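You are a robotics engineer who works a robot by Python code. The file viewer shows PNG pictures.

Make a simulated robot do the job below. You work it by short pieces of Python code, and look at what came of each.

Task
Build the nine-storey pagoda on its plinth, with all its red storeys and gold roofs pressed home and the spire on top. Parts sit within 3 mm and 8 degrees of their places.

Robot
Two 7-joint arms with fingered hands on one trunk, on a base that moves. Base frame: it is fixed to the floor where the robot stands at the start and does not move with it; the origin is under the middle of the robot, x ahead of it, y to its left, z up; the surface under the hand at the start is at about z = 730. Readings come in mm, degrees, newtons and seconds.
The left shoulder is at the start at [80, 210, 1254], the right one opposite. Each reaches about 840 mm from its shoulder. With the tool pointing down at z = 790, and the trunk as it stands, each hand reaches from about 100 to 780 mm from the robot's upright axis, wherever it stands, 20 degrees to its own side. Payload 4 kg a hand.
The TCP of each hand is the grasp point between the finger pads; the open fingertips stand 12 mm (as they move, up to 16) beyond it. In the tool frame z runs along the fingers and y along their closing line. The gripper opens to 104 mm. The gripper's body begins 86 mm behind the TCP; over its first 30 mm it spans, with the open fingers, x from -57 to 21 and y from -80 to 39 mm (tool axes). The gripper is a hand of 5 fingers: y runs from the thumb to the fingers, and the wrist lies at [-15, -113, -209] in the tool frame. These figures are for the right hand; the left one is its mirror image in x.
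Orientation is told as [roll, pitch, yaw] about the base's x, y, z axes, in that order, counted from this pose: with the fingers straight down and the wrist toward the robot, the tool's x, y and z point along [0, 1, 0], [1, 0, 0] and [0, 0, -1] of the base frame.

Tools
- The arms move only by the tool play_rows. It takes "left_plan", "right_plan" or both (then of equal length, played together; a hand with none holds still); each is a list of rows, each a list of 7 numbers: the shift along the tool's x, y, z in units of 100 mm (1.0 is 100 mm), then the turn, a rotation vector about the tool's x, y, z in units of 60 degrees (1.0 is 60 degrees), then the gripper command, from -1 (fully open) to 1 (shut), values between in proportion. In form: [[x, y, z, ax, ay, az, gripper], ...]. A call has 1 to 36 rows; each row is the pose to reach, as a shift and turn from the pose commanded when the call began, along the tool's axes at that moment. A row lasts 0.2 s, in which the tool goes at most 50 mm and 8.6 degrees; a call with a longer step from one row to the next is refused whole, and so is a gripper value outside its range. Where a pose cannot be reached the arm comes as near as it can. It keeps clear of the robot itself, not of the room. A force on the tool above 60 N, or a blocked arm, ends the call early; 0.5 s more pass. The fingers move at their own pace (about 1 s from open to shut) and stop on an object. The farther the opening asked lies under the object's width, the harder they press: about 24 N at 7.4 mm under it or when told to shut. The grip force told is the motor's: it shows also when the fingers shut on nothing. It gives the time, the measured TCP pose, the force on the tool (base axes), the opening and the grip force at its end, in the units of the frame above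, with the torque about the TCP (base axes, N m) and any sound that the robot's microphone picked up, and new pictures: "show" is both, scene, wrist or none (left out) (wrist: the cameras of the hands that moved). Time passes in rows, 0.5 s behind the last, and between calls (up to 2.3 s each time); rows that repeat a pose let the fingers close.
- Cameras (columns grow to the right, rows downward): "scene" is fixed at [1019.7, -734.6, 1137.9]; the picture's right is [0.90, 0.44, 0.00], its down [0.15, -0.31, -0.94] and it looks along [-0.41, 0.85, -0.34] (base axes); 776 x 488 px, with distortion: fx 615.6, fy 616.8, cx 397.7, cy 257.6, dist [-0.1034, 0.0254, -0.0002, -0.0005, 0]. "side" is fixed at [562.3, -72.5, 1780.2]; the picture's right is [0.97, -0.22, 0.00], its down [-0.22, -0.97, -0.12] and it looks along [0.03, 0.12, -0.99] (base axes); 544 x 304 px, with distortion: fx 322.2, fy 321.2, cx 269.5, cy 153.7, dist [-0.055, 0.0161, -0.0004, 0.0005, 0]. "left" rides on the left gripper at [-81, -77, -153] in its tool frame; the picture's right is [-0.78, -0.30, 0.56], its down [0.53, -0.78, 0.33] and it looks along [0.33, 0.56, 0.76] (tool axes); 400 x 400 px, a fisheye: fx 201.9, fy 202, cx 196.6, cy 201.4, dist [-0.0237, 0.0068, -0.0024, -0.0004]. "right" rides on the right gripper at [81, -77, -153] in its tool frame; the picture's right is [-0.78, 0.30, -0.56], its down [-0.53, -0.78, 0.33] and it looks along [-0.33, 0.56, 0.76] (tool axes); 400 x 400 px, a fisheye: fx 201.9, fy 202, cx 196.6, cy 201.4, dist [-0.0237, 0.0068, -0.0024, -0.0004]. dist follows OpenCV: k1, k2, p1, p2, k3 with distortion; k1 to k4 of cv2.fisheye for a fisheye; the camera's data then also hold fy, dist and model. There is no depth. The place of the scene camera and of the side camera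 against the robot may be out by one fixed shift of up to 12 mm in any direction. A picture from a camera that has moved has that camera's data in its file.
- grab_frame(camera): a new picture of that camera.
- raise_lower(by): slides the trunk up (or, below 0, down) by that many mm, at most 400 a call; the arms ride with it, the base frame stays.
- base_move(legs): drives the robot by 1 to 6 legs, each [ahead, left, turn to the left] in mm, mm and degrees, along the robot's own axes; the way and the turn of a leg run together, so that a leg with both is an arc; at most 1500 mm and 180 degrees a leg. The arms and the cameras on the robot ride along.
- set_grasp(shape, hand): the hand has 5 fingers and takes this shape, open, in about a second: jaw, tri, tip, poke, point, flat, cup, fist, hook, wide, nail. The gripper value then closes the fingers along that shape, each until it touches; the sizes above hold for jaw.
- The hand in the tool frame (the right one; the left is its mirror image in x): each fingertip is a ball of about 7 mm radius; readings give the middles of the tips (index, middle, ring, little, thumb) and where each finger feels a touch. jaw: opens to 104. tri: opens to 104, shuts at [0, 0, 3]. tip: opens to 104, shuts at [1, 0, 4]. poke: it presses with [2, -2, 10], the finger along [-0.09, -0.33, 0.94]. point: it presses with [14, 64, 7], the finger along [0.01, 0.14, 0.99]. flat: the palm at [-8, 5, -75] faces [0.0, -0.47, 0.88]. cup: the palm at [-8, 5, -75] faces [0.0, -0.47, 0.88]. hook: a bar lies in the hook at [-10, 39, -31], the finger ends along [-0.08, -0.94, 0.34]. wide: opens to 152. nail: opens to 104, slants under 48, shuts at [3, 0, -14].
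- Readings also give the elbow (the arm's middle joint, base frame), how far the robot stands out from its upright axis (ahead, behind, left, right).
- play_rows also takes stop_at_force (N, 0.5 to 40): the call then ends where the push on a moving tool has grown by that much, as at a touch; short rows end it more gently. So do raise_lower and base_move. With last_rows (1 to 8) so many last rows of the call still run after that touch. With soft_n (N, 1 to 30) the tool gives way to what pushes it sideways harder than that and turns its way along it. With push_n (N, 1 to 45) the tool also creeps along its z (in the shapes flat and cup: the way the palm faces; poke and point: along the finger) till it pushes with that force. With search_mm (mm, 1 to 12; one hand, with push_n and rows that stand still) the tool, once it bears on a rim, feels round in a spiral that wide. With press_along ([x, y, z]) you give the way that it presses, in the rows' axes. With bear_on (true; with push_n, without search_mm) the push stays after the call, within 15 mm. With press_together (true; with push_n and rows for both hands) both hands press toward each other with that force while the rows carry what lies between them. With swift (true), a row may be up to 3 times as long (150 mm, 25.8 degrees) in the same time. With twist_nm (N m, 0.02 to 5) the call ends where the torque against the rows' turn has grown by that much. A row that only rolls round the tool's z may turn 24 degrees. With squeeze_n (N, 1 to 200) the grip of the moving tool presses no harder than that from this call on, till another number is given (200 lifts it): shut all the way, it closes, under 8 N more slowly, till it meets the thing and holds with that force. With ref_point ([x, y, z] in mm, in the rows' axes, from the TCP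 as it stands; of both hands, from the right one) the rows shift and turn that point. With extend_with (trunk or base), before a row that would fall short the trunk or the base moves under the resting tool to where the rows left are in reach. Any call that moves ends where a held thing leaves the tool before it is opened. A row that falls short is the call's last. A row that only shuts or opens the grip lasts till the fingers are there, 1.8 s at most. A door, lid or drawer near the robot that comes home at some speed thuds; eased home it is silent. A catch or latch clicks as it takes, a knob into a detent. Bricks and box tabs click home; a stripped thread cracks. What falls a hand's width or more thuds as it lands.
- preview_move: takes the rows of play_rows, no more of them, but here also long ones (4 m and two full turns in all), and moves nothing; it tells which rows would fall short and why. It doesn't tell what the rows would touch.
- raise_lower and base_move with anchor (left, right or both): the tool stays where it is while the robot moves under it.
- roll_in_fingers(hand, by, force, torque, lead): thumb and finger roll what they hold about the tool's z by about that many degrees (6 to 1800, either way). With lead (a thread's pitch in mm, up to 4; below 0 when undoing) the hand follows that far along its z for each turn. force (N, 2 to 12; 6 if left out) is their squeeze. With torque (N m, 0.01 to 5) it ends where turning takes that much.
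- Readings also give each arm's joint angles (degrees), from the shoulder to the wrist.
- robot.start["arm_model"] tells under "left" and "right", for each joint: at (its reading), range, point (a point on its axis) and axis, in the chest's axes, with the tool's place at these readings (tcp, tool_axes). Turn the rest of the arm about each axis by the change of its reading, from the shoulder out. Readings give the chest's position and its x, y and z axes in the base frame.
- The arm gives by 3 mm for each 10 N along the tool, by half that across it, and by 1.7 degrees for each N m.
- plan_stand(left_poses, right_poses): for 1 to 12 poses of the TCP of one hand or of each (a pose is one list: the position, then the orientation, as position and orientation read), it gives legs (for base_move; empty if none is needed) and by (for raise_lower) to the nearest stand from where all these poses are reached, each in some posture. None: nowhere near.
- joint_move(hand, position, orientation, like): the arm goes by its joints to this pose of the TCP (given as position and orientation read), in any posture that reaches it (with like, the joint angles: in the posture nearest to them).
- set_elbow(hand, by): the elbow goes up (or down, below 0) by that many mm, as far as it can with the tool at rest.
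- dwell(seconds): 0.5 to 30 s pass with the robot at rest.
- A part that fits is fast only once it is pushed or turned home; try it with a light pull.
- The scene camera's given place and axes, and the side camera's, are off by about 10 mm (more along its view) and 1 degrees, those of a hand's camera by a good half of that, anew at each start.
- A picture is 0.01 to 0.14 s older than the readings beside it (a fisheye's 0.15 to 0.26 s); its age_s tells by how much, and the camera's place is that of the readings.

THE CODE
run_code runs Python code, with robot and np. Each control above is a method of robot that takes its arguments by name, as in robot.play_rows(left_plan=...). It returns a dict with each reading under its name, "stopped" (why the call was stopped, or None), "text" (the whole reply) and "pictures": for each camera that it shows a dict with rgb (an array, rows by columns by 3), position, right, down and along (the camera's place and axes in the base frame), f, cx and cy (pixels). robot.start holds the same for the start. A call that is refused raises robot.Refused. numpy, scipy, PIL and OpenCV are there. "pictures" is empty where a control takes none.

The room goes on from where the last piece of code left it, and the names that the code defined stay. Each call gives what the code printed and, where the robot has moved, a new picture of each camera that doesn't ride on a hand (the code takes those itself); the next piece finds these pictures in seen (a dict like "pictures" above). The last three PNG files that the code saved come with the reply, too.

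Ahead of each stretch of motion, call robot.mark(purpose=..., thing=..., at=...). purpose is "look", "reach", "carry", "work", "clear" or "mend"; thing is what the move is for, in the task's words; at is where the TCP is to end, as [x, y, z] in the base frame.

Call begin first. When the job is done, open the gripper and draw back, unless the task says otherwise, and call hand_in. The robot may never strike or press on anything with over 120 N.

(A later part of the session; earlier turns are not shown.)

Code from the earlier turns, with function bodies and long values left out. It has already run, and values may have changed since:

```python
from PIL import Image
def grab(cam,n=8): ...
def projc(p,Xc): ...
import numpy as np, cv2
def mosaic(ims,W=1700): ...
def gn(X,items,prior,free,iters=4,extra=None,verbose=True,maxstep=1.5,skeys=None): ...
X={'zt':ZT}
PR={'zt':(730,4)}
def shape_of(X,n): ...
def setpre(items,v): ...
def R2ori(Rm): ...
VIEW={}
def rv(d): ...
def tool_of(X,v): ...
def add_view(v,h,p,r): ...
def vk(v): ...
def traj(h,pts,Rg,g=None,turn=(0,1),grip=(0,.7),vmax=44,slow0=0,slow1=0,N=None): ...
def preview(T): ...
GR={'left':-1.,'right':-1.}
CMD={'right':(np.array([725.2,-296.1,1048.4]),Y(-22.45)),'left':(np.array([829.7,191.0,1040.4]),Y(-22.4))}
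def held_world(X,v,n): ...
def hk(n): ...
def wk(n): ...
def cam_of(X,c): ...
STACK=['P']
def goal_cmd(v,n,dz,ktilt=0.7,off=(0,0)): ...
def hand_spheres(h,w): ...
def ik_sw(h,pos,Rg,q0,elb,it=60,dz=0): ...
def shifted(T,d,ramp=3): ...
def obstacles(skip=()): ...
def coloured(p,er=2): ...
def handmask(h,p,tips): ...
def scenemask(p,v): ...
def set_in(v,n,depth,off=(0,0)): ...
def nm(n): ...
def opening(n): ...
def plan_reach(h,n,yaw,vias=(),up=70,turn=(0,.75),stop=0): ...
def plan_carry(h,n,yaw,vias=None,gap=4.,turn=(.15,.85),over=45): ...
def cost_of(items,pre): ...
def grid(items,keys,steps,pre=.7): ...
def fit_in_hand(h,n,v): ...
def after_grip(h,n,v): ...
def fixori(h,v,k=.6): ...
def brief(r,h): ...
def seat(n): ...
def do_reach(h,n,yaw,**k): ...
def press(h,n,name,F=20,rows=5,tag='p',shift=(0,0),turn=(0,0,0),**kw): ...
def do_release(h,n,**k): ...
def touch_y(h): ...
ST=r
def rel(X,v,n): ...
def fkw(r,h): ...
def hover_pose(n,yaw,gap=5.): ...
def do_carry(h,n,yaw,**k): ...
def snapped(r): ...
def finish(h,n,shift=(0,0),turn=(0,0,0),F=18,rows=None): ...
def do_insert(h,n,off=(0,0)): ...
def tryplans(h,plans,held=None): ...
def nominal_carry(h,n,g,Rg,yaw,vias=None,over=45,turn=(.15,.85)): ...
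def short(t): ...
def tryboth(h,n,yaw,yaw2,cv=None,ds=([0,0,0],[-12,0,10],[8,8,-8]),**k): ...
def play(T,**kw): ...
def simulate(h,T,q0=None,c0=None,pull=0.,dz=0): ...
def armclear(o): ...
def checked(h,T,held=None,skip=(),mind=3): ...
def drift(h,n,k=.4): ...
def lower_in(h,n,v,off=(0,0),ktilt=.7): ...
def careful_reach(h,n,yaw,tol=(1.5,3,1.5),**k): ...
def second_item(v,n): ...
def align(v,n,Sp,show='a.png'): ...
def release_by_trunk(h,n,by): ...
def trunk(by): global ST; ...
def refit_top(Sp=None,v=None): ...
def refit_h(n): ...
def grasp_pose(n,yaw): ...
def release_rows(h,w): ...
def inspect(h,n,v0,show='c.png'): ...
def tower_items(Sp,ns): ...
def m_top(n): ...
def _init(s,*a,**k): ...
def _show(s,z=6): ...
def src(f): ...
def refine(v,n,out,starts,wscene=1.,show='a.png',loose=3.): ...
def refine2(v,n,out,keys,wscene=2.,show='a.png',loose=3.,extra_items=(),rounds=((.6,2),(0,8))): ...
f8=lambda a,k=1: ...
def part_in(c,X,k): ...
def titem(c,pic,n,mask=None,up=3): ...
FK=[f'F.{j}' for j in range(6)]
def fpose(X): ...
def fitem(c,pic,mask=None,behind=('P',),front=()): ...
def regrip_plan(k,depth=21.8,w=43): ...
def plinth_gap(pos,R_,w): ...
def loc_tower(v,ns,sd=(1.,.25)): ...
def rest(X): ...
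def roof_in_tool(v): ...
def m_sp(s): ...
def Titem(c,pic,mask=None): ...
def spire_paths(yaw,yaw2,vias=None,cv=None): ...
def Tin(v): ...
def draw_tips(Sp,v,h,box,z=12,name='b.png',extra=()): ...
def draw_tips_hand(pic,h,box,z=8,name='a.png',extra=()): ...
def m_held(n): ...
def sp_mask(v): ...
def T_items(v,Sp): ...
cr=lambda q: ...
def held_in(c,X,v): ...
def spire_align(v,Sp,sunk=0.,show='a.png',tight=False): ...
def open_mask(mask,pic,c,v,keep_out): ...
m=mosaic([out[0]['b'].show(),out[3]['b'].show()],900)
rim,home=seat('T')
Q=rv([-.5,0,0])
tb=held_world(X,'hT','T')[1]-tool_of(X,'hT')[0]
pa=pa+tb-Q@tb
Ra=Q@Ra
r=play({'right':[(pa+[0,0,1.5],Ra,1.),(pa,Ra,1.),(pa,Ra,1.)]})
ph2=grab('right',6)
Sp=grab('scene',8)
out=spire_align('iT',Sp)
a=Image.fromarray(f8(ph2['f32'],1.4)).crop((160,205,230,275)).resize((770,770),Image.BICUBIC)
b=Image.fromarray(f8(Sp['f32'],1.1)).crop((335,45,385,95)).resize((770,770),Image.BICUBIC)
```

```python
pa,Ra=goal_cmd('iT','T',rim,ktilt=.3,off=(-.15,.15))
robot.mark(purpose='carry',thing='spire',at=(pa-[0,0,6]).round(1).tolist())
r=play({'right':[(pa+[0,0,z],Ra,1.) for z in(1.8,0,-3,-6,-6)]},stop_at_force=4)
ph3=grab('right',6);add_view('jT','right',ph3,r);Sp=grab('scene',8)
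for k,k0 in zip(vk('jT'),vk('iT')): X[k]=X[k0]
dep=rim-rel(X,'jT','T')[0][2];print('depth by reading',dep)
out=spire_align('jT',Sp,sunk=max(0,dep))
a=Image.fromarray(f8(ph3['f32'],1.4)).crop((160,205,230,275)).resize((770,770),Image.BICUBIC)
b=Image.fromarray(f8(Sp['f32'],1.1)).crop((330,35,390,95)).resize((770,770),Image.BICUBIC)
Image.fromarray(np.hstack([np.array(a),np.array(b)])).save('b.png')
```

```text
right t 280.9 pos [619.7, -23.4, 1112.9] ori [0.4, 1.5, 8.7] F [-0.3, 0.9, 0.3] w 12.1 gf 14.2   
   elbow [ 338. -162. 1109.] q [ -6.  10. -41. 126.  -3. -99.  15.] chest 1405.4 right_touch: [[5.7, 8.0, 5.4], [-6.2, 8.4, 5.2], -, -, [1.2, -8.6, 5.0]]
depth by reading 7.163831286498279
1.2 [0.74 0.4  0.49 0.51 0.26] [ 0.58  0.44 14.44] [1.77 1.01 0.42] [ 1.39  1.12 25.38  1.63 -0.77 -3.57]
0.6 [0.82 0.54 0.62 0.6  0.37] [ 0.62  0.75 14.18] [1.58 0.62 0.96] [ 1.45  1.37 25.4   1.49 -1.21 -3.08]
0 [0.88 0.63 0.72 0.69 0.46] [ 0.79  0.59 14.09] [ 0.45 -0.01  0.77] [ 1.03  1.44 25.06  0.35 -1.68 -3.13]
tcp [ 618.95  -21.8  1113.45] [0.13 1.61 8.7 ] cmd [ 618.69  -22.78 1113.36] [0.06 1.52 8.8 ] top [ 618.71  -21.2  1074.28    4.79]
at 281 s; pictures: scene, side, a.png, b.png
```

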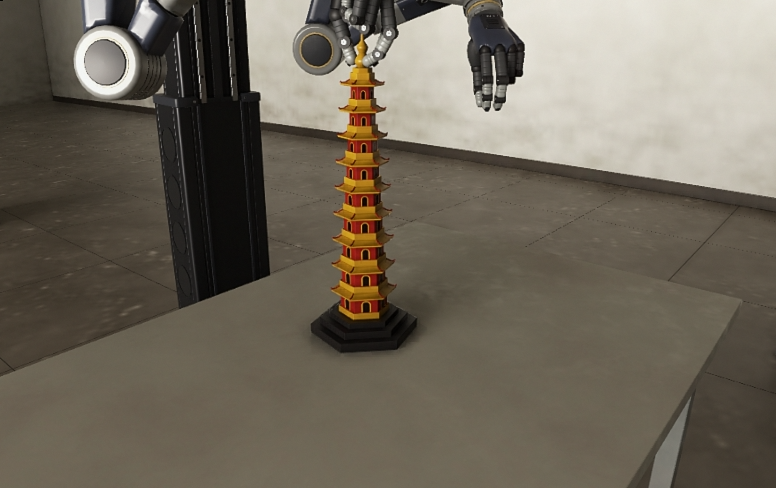

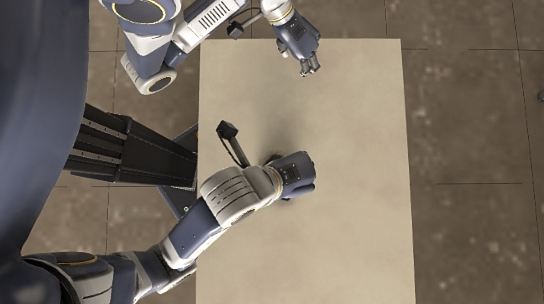

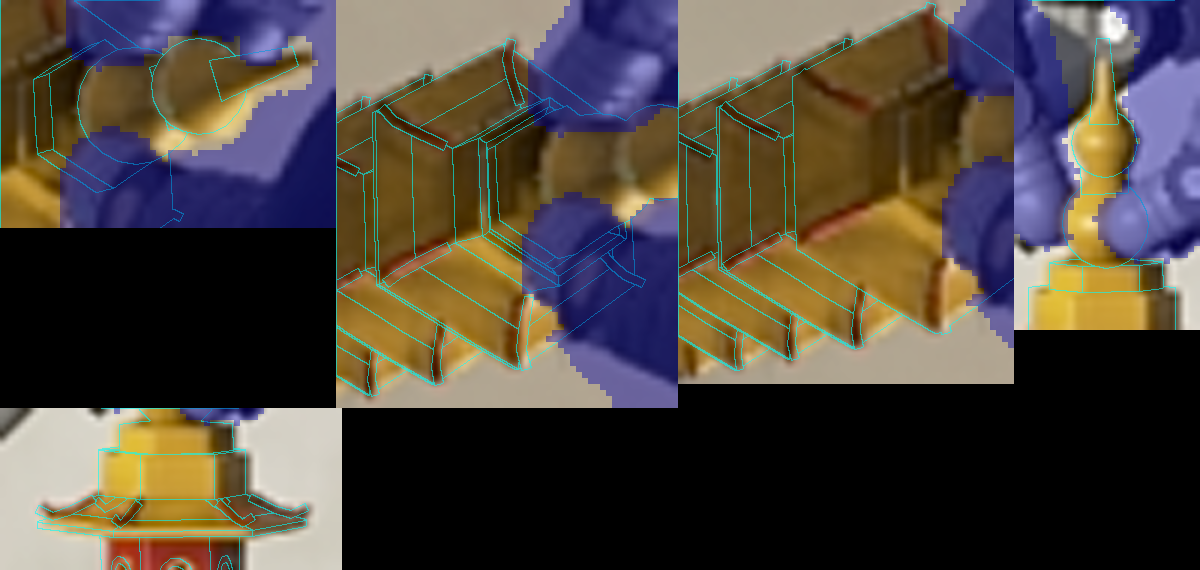

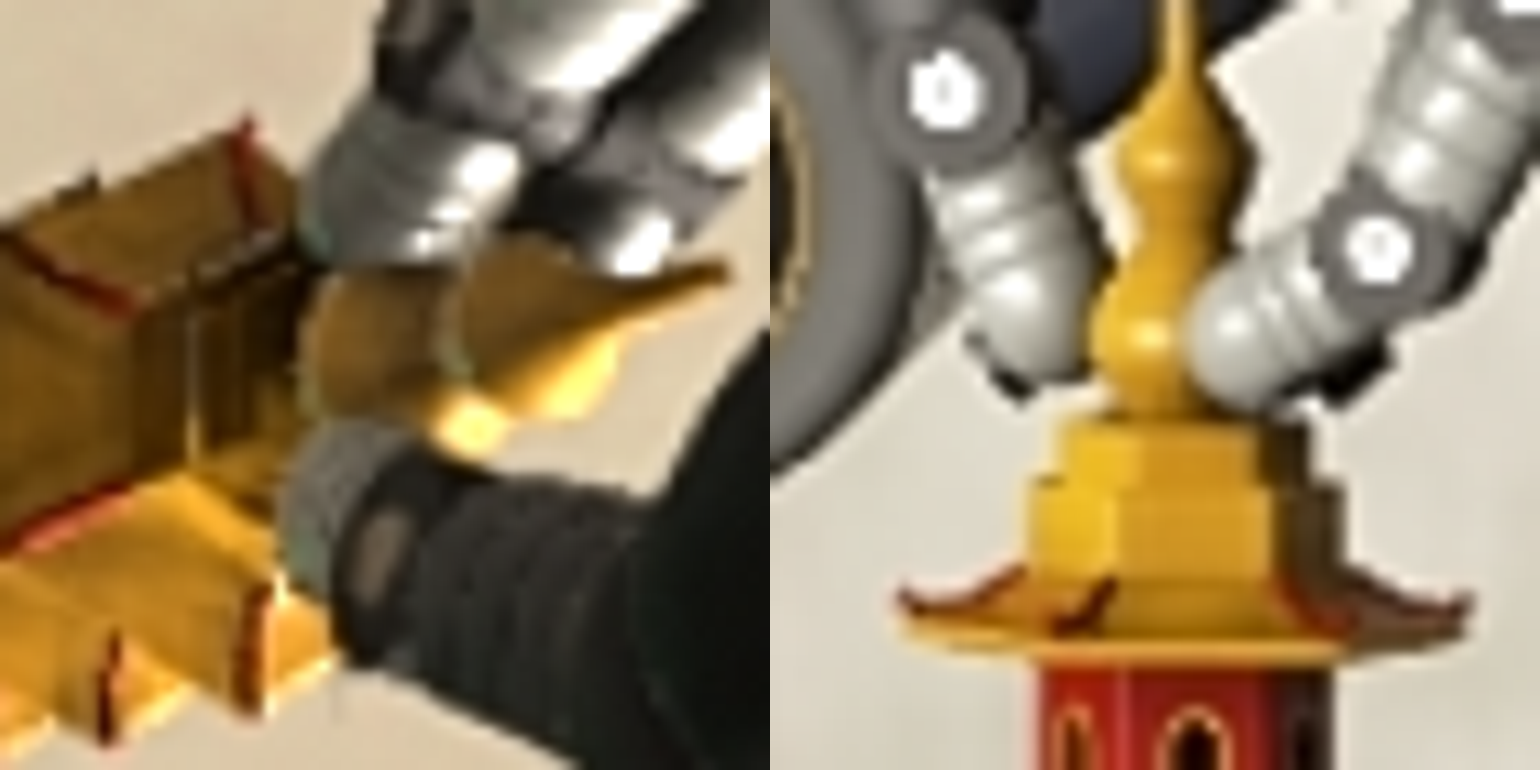

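```python
c0,R0=CMD['right'];c1=c0+[-.9,-.5,0]
robot.mark(purpose='work',thing='spire',at=(c1-[0,0,3.5]).round(1).tolist())
r=play({'right':[(c1,R0,1.)]*5},push_n=16)
ph4=grab('right',4);add_view('pT','right',ph4,r);Sp=grab('scene',8)
a=Image.fromarray(f8(ph4['f32'],1.4)).crop((160,205,230,275)).resize((770,770),Image.BICUBIC)
b=Image.fromarray(f8(Sp['f32'],1.1)).crop((330,35,390,95)).resize((770,770),Image.BICUBIC)
Image.fromarray(np.hstack([np.array(a),np.array(b)])).save('b.png')
print(ST['text'][-700:])
```

```text
right t 282.1 pos [618.2, -23.1, 1108.0] ori [0.3, 0.8, 8.7] F [0.1, 0.0, 15.6] w 13.1 gf 14.0 | HEARD snap 
   elbow [ 322. -158. 1106.] q [ -5.   7. -41. 126.  -4. -96.  14.] chest 1404.5 right_touch: [[6.9, 8.1, 3.3], [-6.2, 7.8, 3.9], -, -, [0.9, -9.3, 5.1]]
 -0.02]
right_grip_width: 13.1
right_gripper_force: 14.0
right_shape: tri
right_fingertips: [[8.9, 11.2, 3.3], [-8.6, 11.3, 3.2], [-25.3, -3.9, -65.5], [-36.3, -5.1, -70.3], [1.0, -13.7, 2.9]]
right_touch: [[6.9, 8.1, 3.3], [-6.2, 7.8, 3.9], -, -, [0.9, -9.3, 5.1]]
right_joint angles: [-5.1, 7.4, -40.6, 125.9, -4.1, -96.5, 14.2]
right_elbow: [322.1, -157.8, 1106.2]
right joints allow a turn about the tool's z of: [40.0, -240.0]
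trunk travel left (down, up): [-780.0, 60.0]
robot x, y, heading: [312.1, 89.3, -22.5]
stands out: [380.0, 270.0, 413.0, 296.0]
chest position: [312.8, 88.5, 1404.5]
chest axes: [[0.9242, -0.3819, -0.0001], [0.3819, 0.9242, -0.0004], [0.0002, 0.0003, 1.0]]
heard: snap
at 282 s; pictures: scene, side, b.png
```

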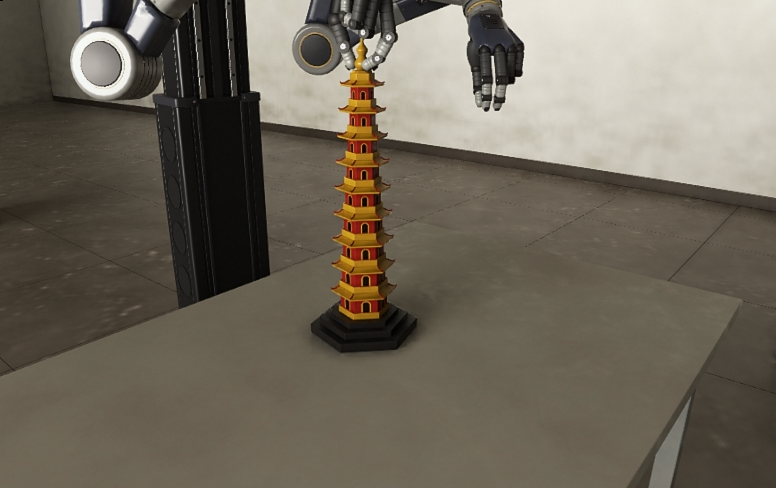

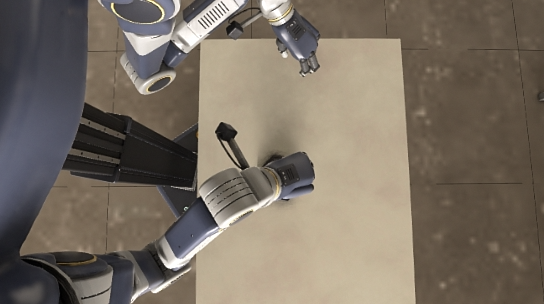

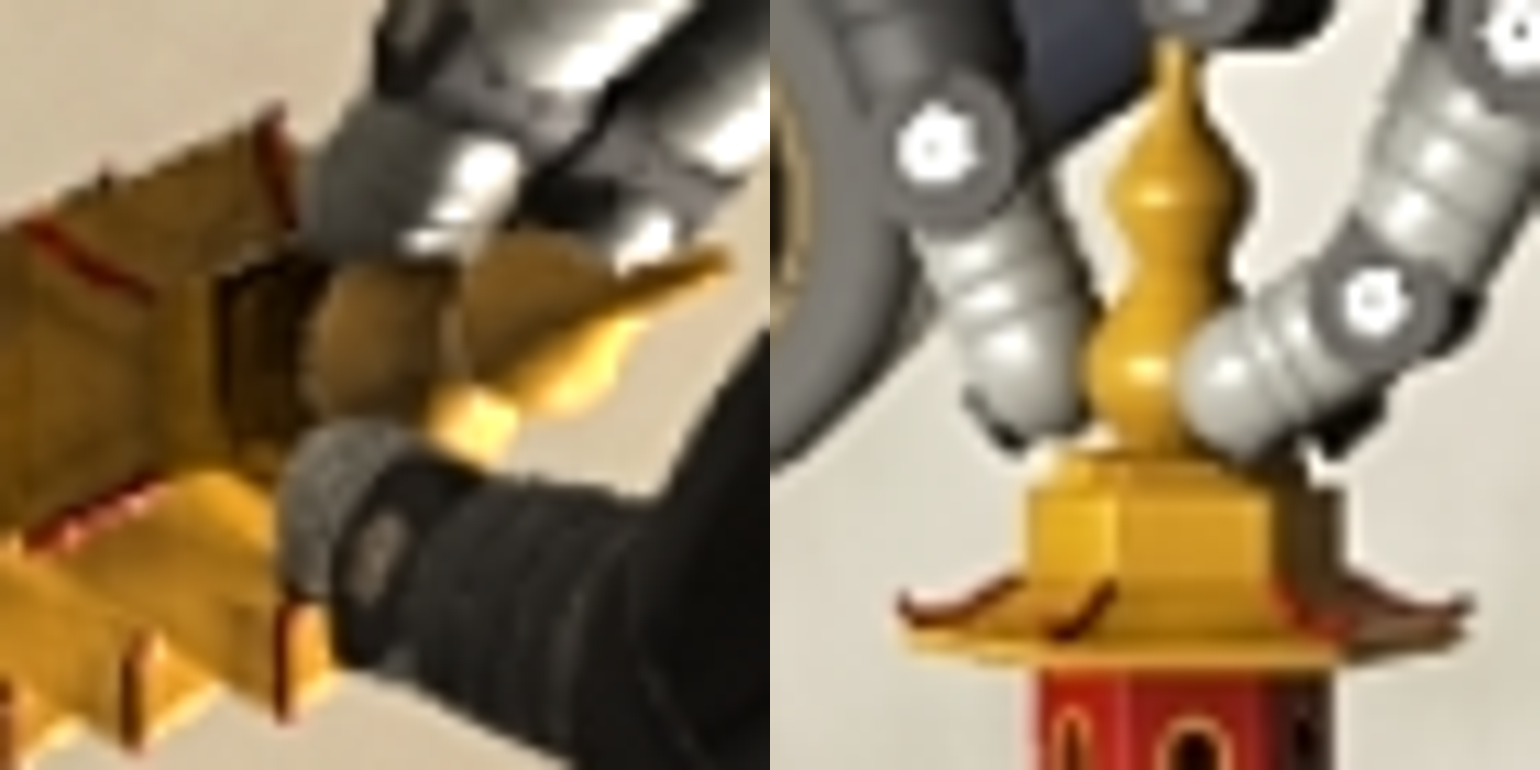

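```python
T0=release_rows('right',42);print([(t[0].round(1).tolist(),round(t[2],2)) for t in T0],CMD['right'][0],ST['right_position'])
c,gr=CMD['right'],GR['right'];CMD['right']=(T0[-1][0],T0[-1][1]);GR['right']=T0[-1][2];b=T0[-1][0]
try: T1=traj('right',[b+[0,0,25],b+[0,-25,50],np.array([605,-140,1155.]),np.array([585,-245,1090.])],T0[-1][1],T0[-1][2],slow0=1,slow1=0)
finally: CMD['right']=c;GR['right']=gr
print(np.array([t[0] for t in T1]).round(0).tolist())
TT=T0+T0[-1:]+T1
print([short(preview({'right':TT[:len(T0)+1]+shifted(T1,d_)})) for d_ in([0,0,0],[-8,0,8],[8,8,-8])])
o=simulate('right',TT);print(np.abs(np.array([q[0] for q in o])).max(0).round(),armclear(o))
base=np.array([X['WR9.x'],X['WR9.y'],X['WR9.z']+11.2]);prof=[(6,12.4),(20.4,9),(30,5),(37,6.8),(45,3.2),(52,2.5),(60,1.6)]
P_=[t[0] for t in [T0[-1]]+T1];dense=[P_[i]+(P_[i+1]-P_[i])*s for i in range(len(P_)-1) for s in np.linspace(0,1,8)]
sp=hand_spheres('right',42);Rr=T0[-1][1]
print('gap to the spire',min((np.linalg.norm(q+Rr@s[:3]-base-[0,0,z])-s[3]-r_,j) for q in dense for j,s in enumerate(sp) for z,r_ in prof))
```

```text
unload by 5.8
[([617.5, -23.2, 1107.0], 1.0), ([617.5, -23.2, 1107.0], 0.12)] [ 617.53  -23.15 1101.14] [618.2, -23.1, 1108.0]
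[[617.0, -27.0, 1127.0], [615.0, -60.0, 1149.0], [610.0, -103.0, 1151.0], [603.0, -145.0, 1141.0], [596.0, -184.0, 1124.0], [590.0, -219.0, 1105.0], [587.0, -237.0, 1095.0], [585.0, -245.0, 1090.0]]
['ok', 'ok', 'ok']
[ 29.  16.  41. 132.  26. 108.  36.] 159
gap to the spire (np.float64(10.42269175162888), 0)
at 282 s; pictures: scene, side
```

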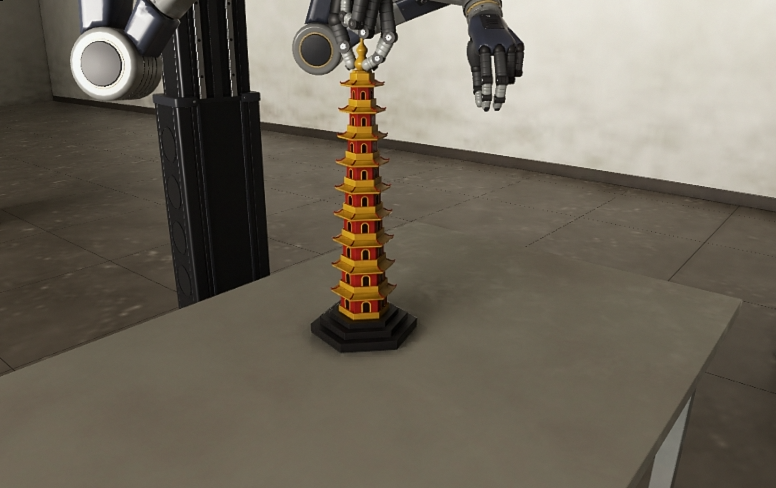

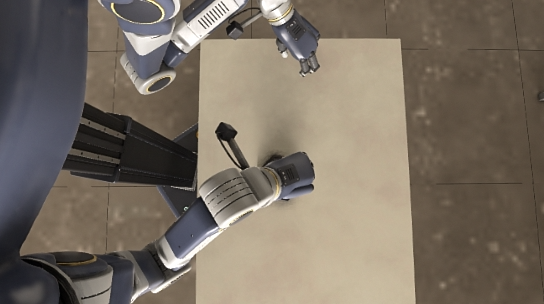

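```python
c,gr=CMD['right'],GR['right'];CMD['right']=(T0[-1][0],T0[-1][1]);GR['right']=T0[-1][2]
try: T1=traj('right',[b+[0,0,28],b+[4,-25,52],np.array([625,-140,1155.]),np.array([590,-255,1090.])],T0[-1][1],T0[-1][2],slow0=1,slow1=0)
finally: CMD['right']=c;GR['right']=gr
TT=T0+T1;pv=short(preview({'right':TT}));print(pv,np.array([t[0] for t in T1]).round(0).tolist());assert pv=='ok'
robot.mark(purpose='clear',thing='spire',at=T1[-1][0].round(1).tolist())
r=play({'right':TT})
Sp=grab('scene',8);Sd=grab('side',6)
Image.fromarray(f8(Sp['f32'],1.15)).crop((280,20,450,365)).resize((680,1380),Image.LANCZOS).save('a.png')
pR=grab('right',4);Image.fromarray(f8(pR['f32'],1.1)).resize((900,900),Image.BICUBIC).save('b.png')
```

```text
ok [[618.0, -25.0, 1125.0], [620.0, -52.0, 1149.0], [622.0, -91.0, 1154.0], [619.0, -131.0, 1146.0], [613.0, -168.0, 1133.0], [604.0, -204.0, 1117.0], [596.0, -233.0, 1102.0], [592.0, -248.0, 1094.0], [590.0, -255.0, 1090.0]]
right t 285.9 pos [591.4, -256.8, 1088.6] ori [0.4, 1.5, 8.8] F [-0.8, 0.5, 0.1] w 47.4 gf 0.1   
   elbow [ 310. -149. 1104.] q [  29.    6.  -12.  122.   28. -100.  -37.] chest 1404.3
at 286 s; pictures: scene, side, a.png, b.png
```

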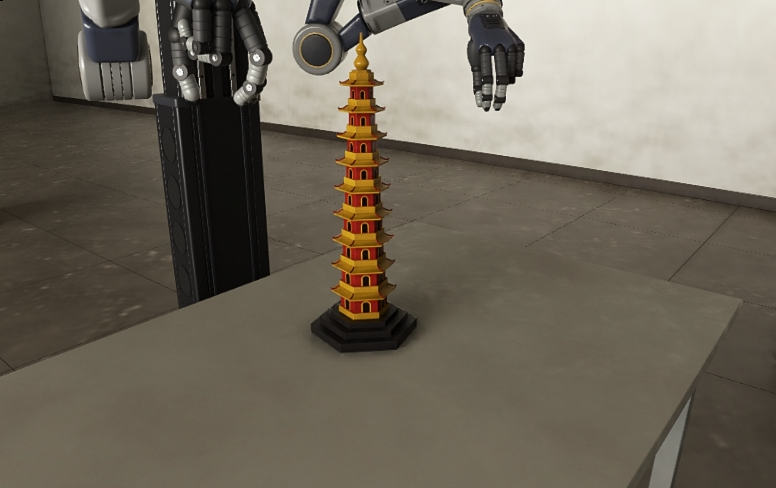

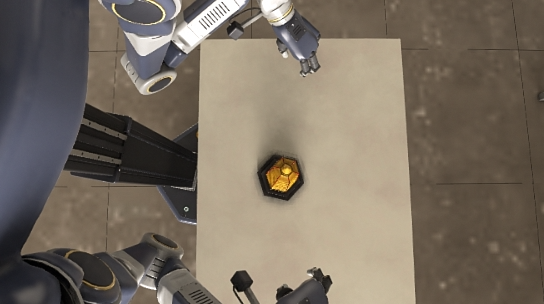

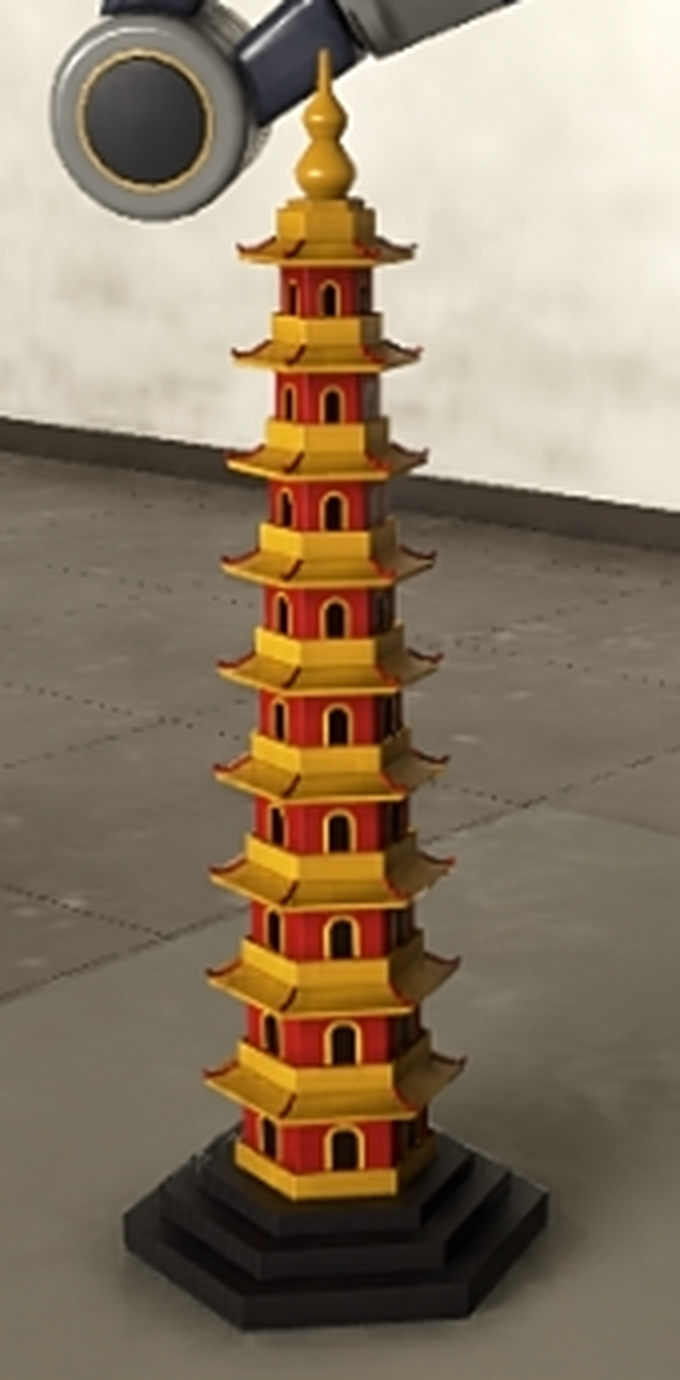

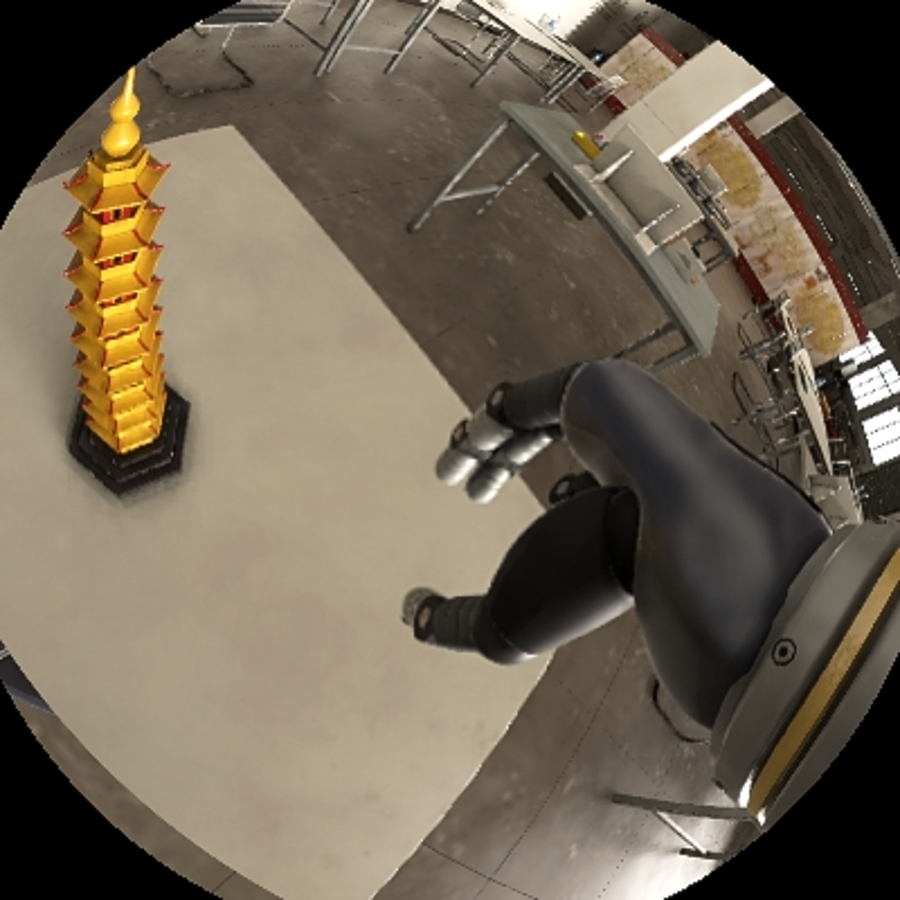

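```python
add_view('zR','right',pR,ST);_=loc_tower('zR',('P','R1','R3','R5'))
print('plinth overlay cost check')
PI=[titem('scene',Sp,'P',up=4)];p0=[X['P.x'],X['P.y'],X['P.yaw']];pr={k:(X[k],2.) for k in('P.x','P.y','P.yaw')}
setpre(PI,0);gn(X,PI,pr,list(pr),iters=4,verbose=False);print(np.round(p0,2),np.round([X[k] for k in pr],2));X['P.x'],X['P.y'],X['P.yaw']=p0
prev=None
for n in STACK[1:]:
    its=[titem('scene',Sp,n)]+([titem('zR',pR,n,VIEW['zR']['mask'],up=5)] if n[0]=='R' else [])
    z0=X[f'W{n}.z'];pr={k:(X[k],s_) for k,s_ in zip(wk(n),(1.,1.,1.5,2.))}
    setpre(its,0);gn(X,its,pr,wk(n),iters=3,verbose=False)
    print(n,'off the axis',np.round([X[f'W{n}.x']-p0[0],X[f'W{n}.y']-p0[1]],1),'turn %.1f'%(X[f'W{n}.yaw']-p0[2]),'z %.1f (when pressed %.1f)'%(X[f'W{n}.z'],z0),'step',None if prev is None else round(X[f'W{n}.z']-prev,1));prev=X[f'W{n}.z']
for k,v_ in zip(FK,[X['WR9.x'],X['WR9.y'],X['WR9.z']+11.3,0,0,X['WR9.yaw']]): X[k]=float(v_)
mesh=lambda s:[(l,(np.c_[q[:,:2],np.maximum(q[:,2],9.9)] if isinstance(q,np.ndarray) else q)) for l,q in m_sp(s)]
def sit(c,pic):
    def f(X):
        Rc,tc=cam_of(X,c);R_,t_=fpose(X);return Rc@R_,Rc@t_+tc,shape_of(X,'T')
    return dict(p=pic,c=c,n='T',kind='T',mesh=mesh,f=f,ctx=lambda X:([part_in(c,X,k) for k in STACK[-3:]],[]),pre=0,mask=None if c=='scene' else VIEW[c]['mask'])
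its=[sit('scene',Sp),sit('zR',pR)];pr={k:(X[k],s_) for k,s_ in zip(FK,(1,1,2,3,3,2))};gn(X,its,pr,FK,iters=6,verbose=False)
print('spire',np.round([X[k] for k in FK],1),'above roof 9: %.1f'%(X['F.2']-X['WR9.z']))
Image.fromarray(mosaic([I['b'].show() for I in its],900)).save('a.png')
```

```text
zR [-0.11, 0.28, -1.01, 0.05, -0.25, -0.09] [ 592.01 -256.97 1089.82] [0.21 1.54 8.88] [0.63, 0.67, 0.82, 0.76]
plinth overlay cost check
[617.93 -21.2    4.81] [618.19 -21.05   4.61]
S1 off the axis [0.5 0.2] turn 0.0 z 762.5 (when pressed 762.5) step None
R1 off the axis [0.3 0.3] turn 0.6 z 790.5 (when pressed 790.6) step 28.0
S2 off the axis [ 0.5 -0.3] turn 0.6 z 801.8 (when pressed 801.6) step 11.3
R2 off the axis [0.4 0.3] turn 0.8 z 828.7 (when pressed 828.9) step 26.9
S3 off the axis [ 0.4 -0.1] turn 0.7 z 839.8 (when pressed 839.8) step 11.2
R3 off the axis [ 0.4 -0.1] turn 0.1 z 866.5 (when pressed 866.7) step 26.7
S4 off the axis [ 0.5 -0. ] turn 0.1 z 877.2 (when pressed 877.2) step 10.7
R4 off the axis [ 0.5 -0.3] turn 0.8 z 903.1 (when pressed 903.1) step 25.9
S5 off the axis [ 0.5 -0.2] turn 1.1 z 914.2 (when pressed 914.2) step 11.1
R5 off the axis [0.5 0.1] turn 0.3 z 939.1 (when pressed 939.3) step 24.9
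S6 off the axis [0.4 0.6] turn -0.4 z 950.5 (when pressed 950.5) step 11.4
R6 off the axis [0.7 0. ] turn -0.1 z 974.3 (when pressed 974.4) step 23.8
S7 off the axis [0.6 0.1] turn -0.2 z 985.1 (when pressed 985.2) step 10.9
R7 off the axis [ 0.9 -0.1] turn -0.1 z 1008.0 (when pressed 1008.2) step 22.9
S8 off the axis [0.4 0.7] turn -0.3 z 1019.6 (when pressed 1019.7) step 11.6
R8 off the axis [ 0.8 -0.1] turn 0.4 z 1041.3 (when pressed 1041.4) step 21.7
S9 off the axis [0.4 0.2] turn -0.7 z 1053.5 (when pressed 1053.4) step 12.2
R9 off the axis [1.  0.1] turn -2.3 z 1074.4 (when pressed 1074.3) step 20.9
spire [ 618.9  -21.8 1085.8    0.2   -0.     2.1] above roof 9: 11.4
at 286 s; pictures: a.png
```

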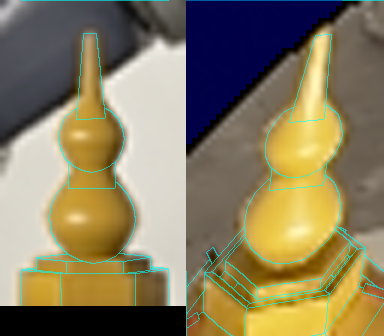

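Request:
hand_in()

```text
Handed in.
```

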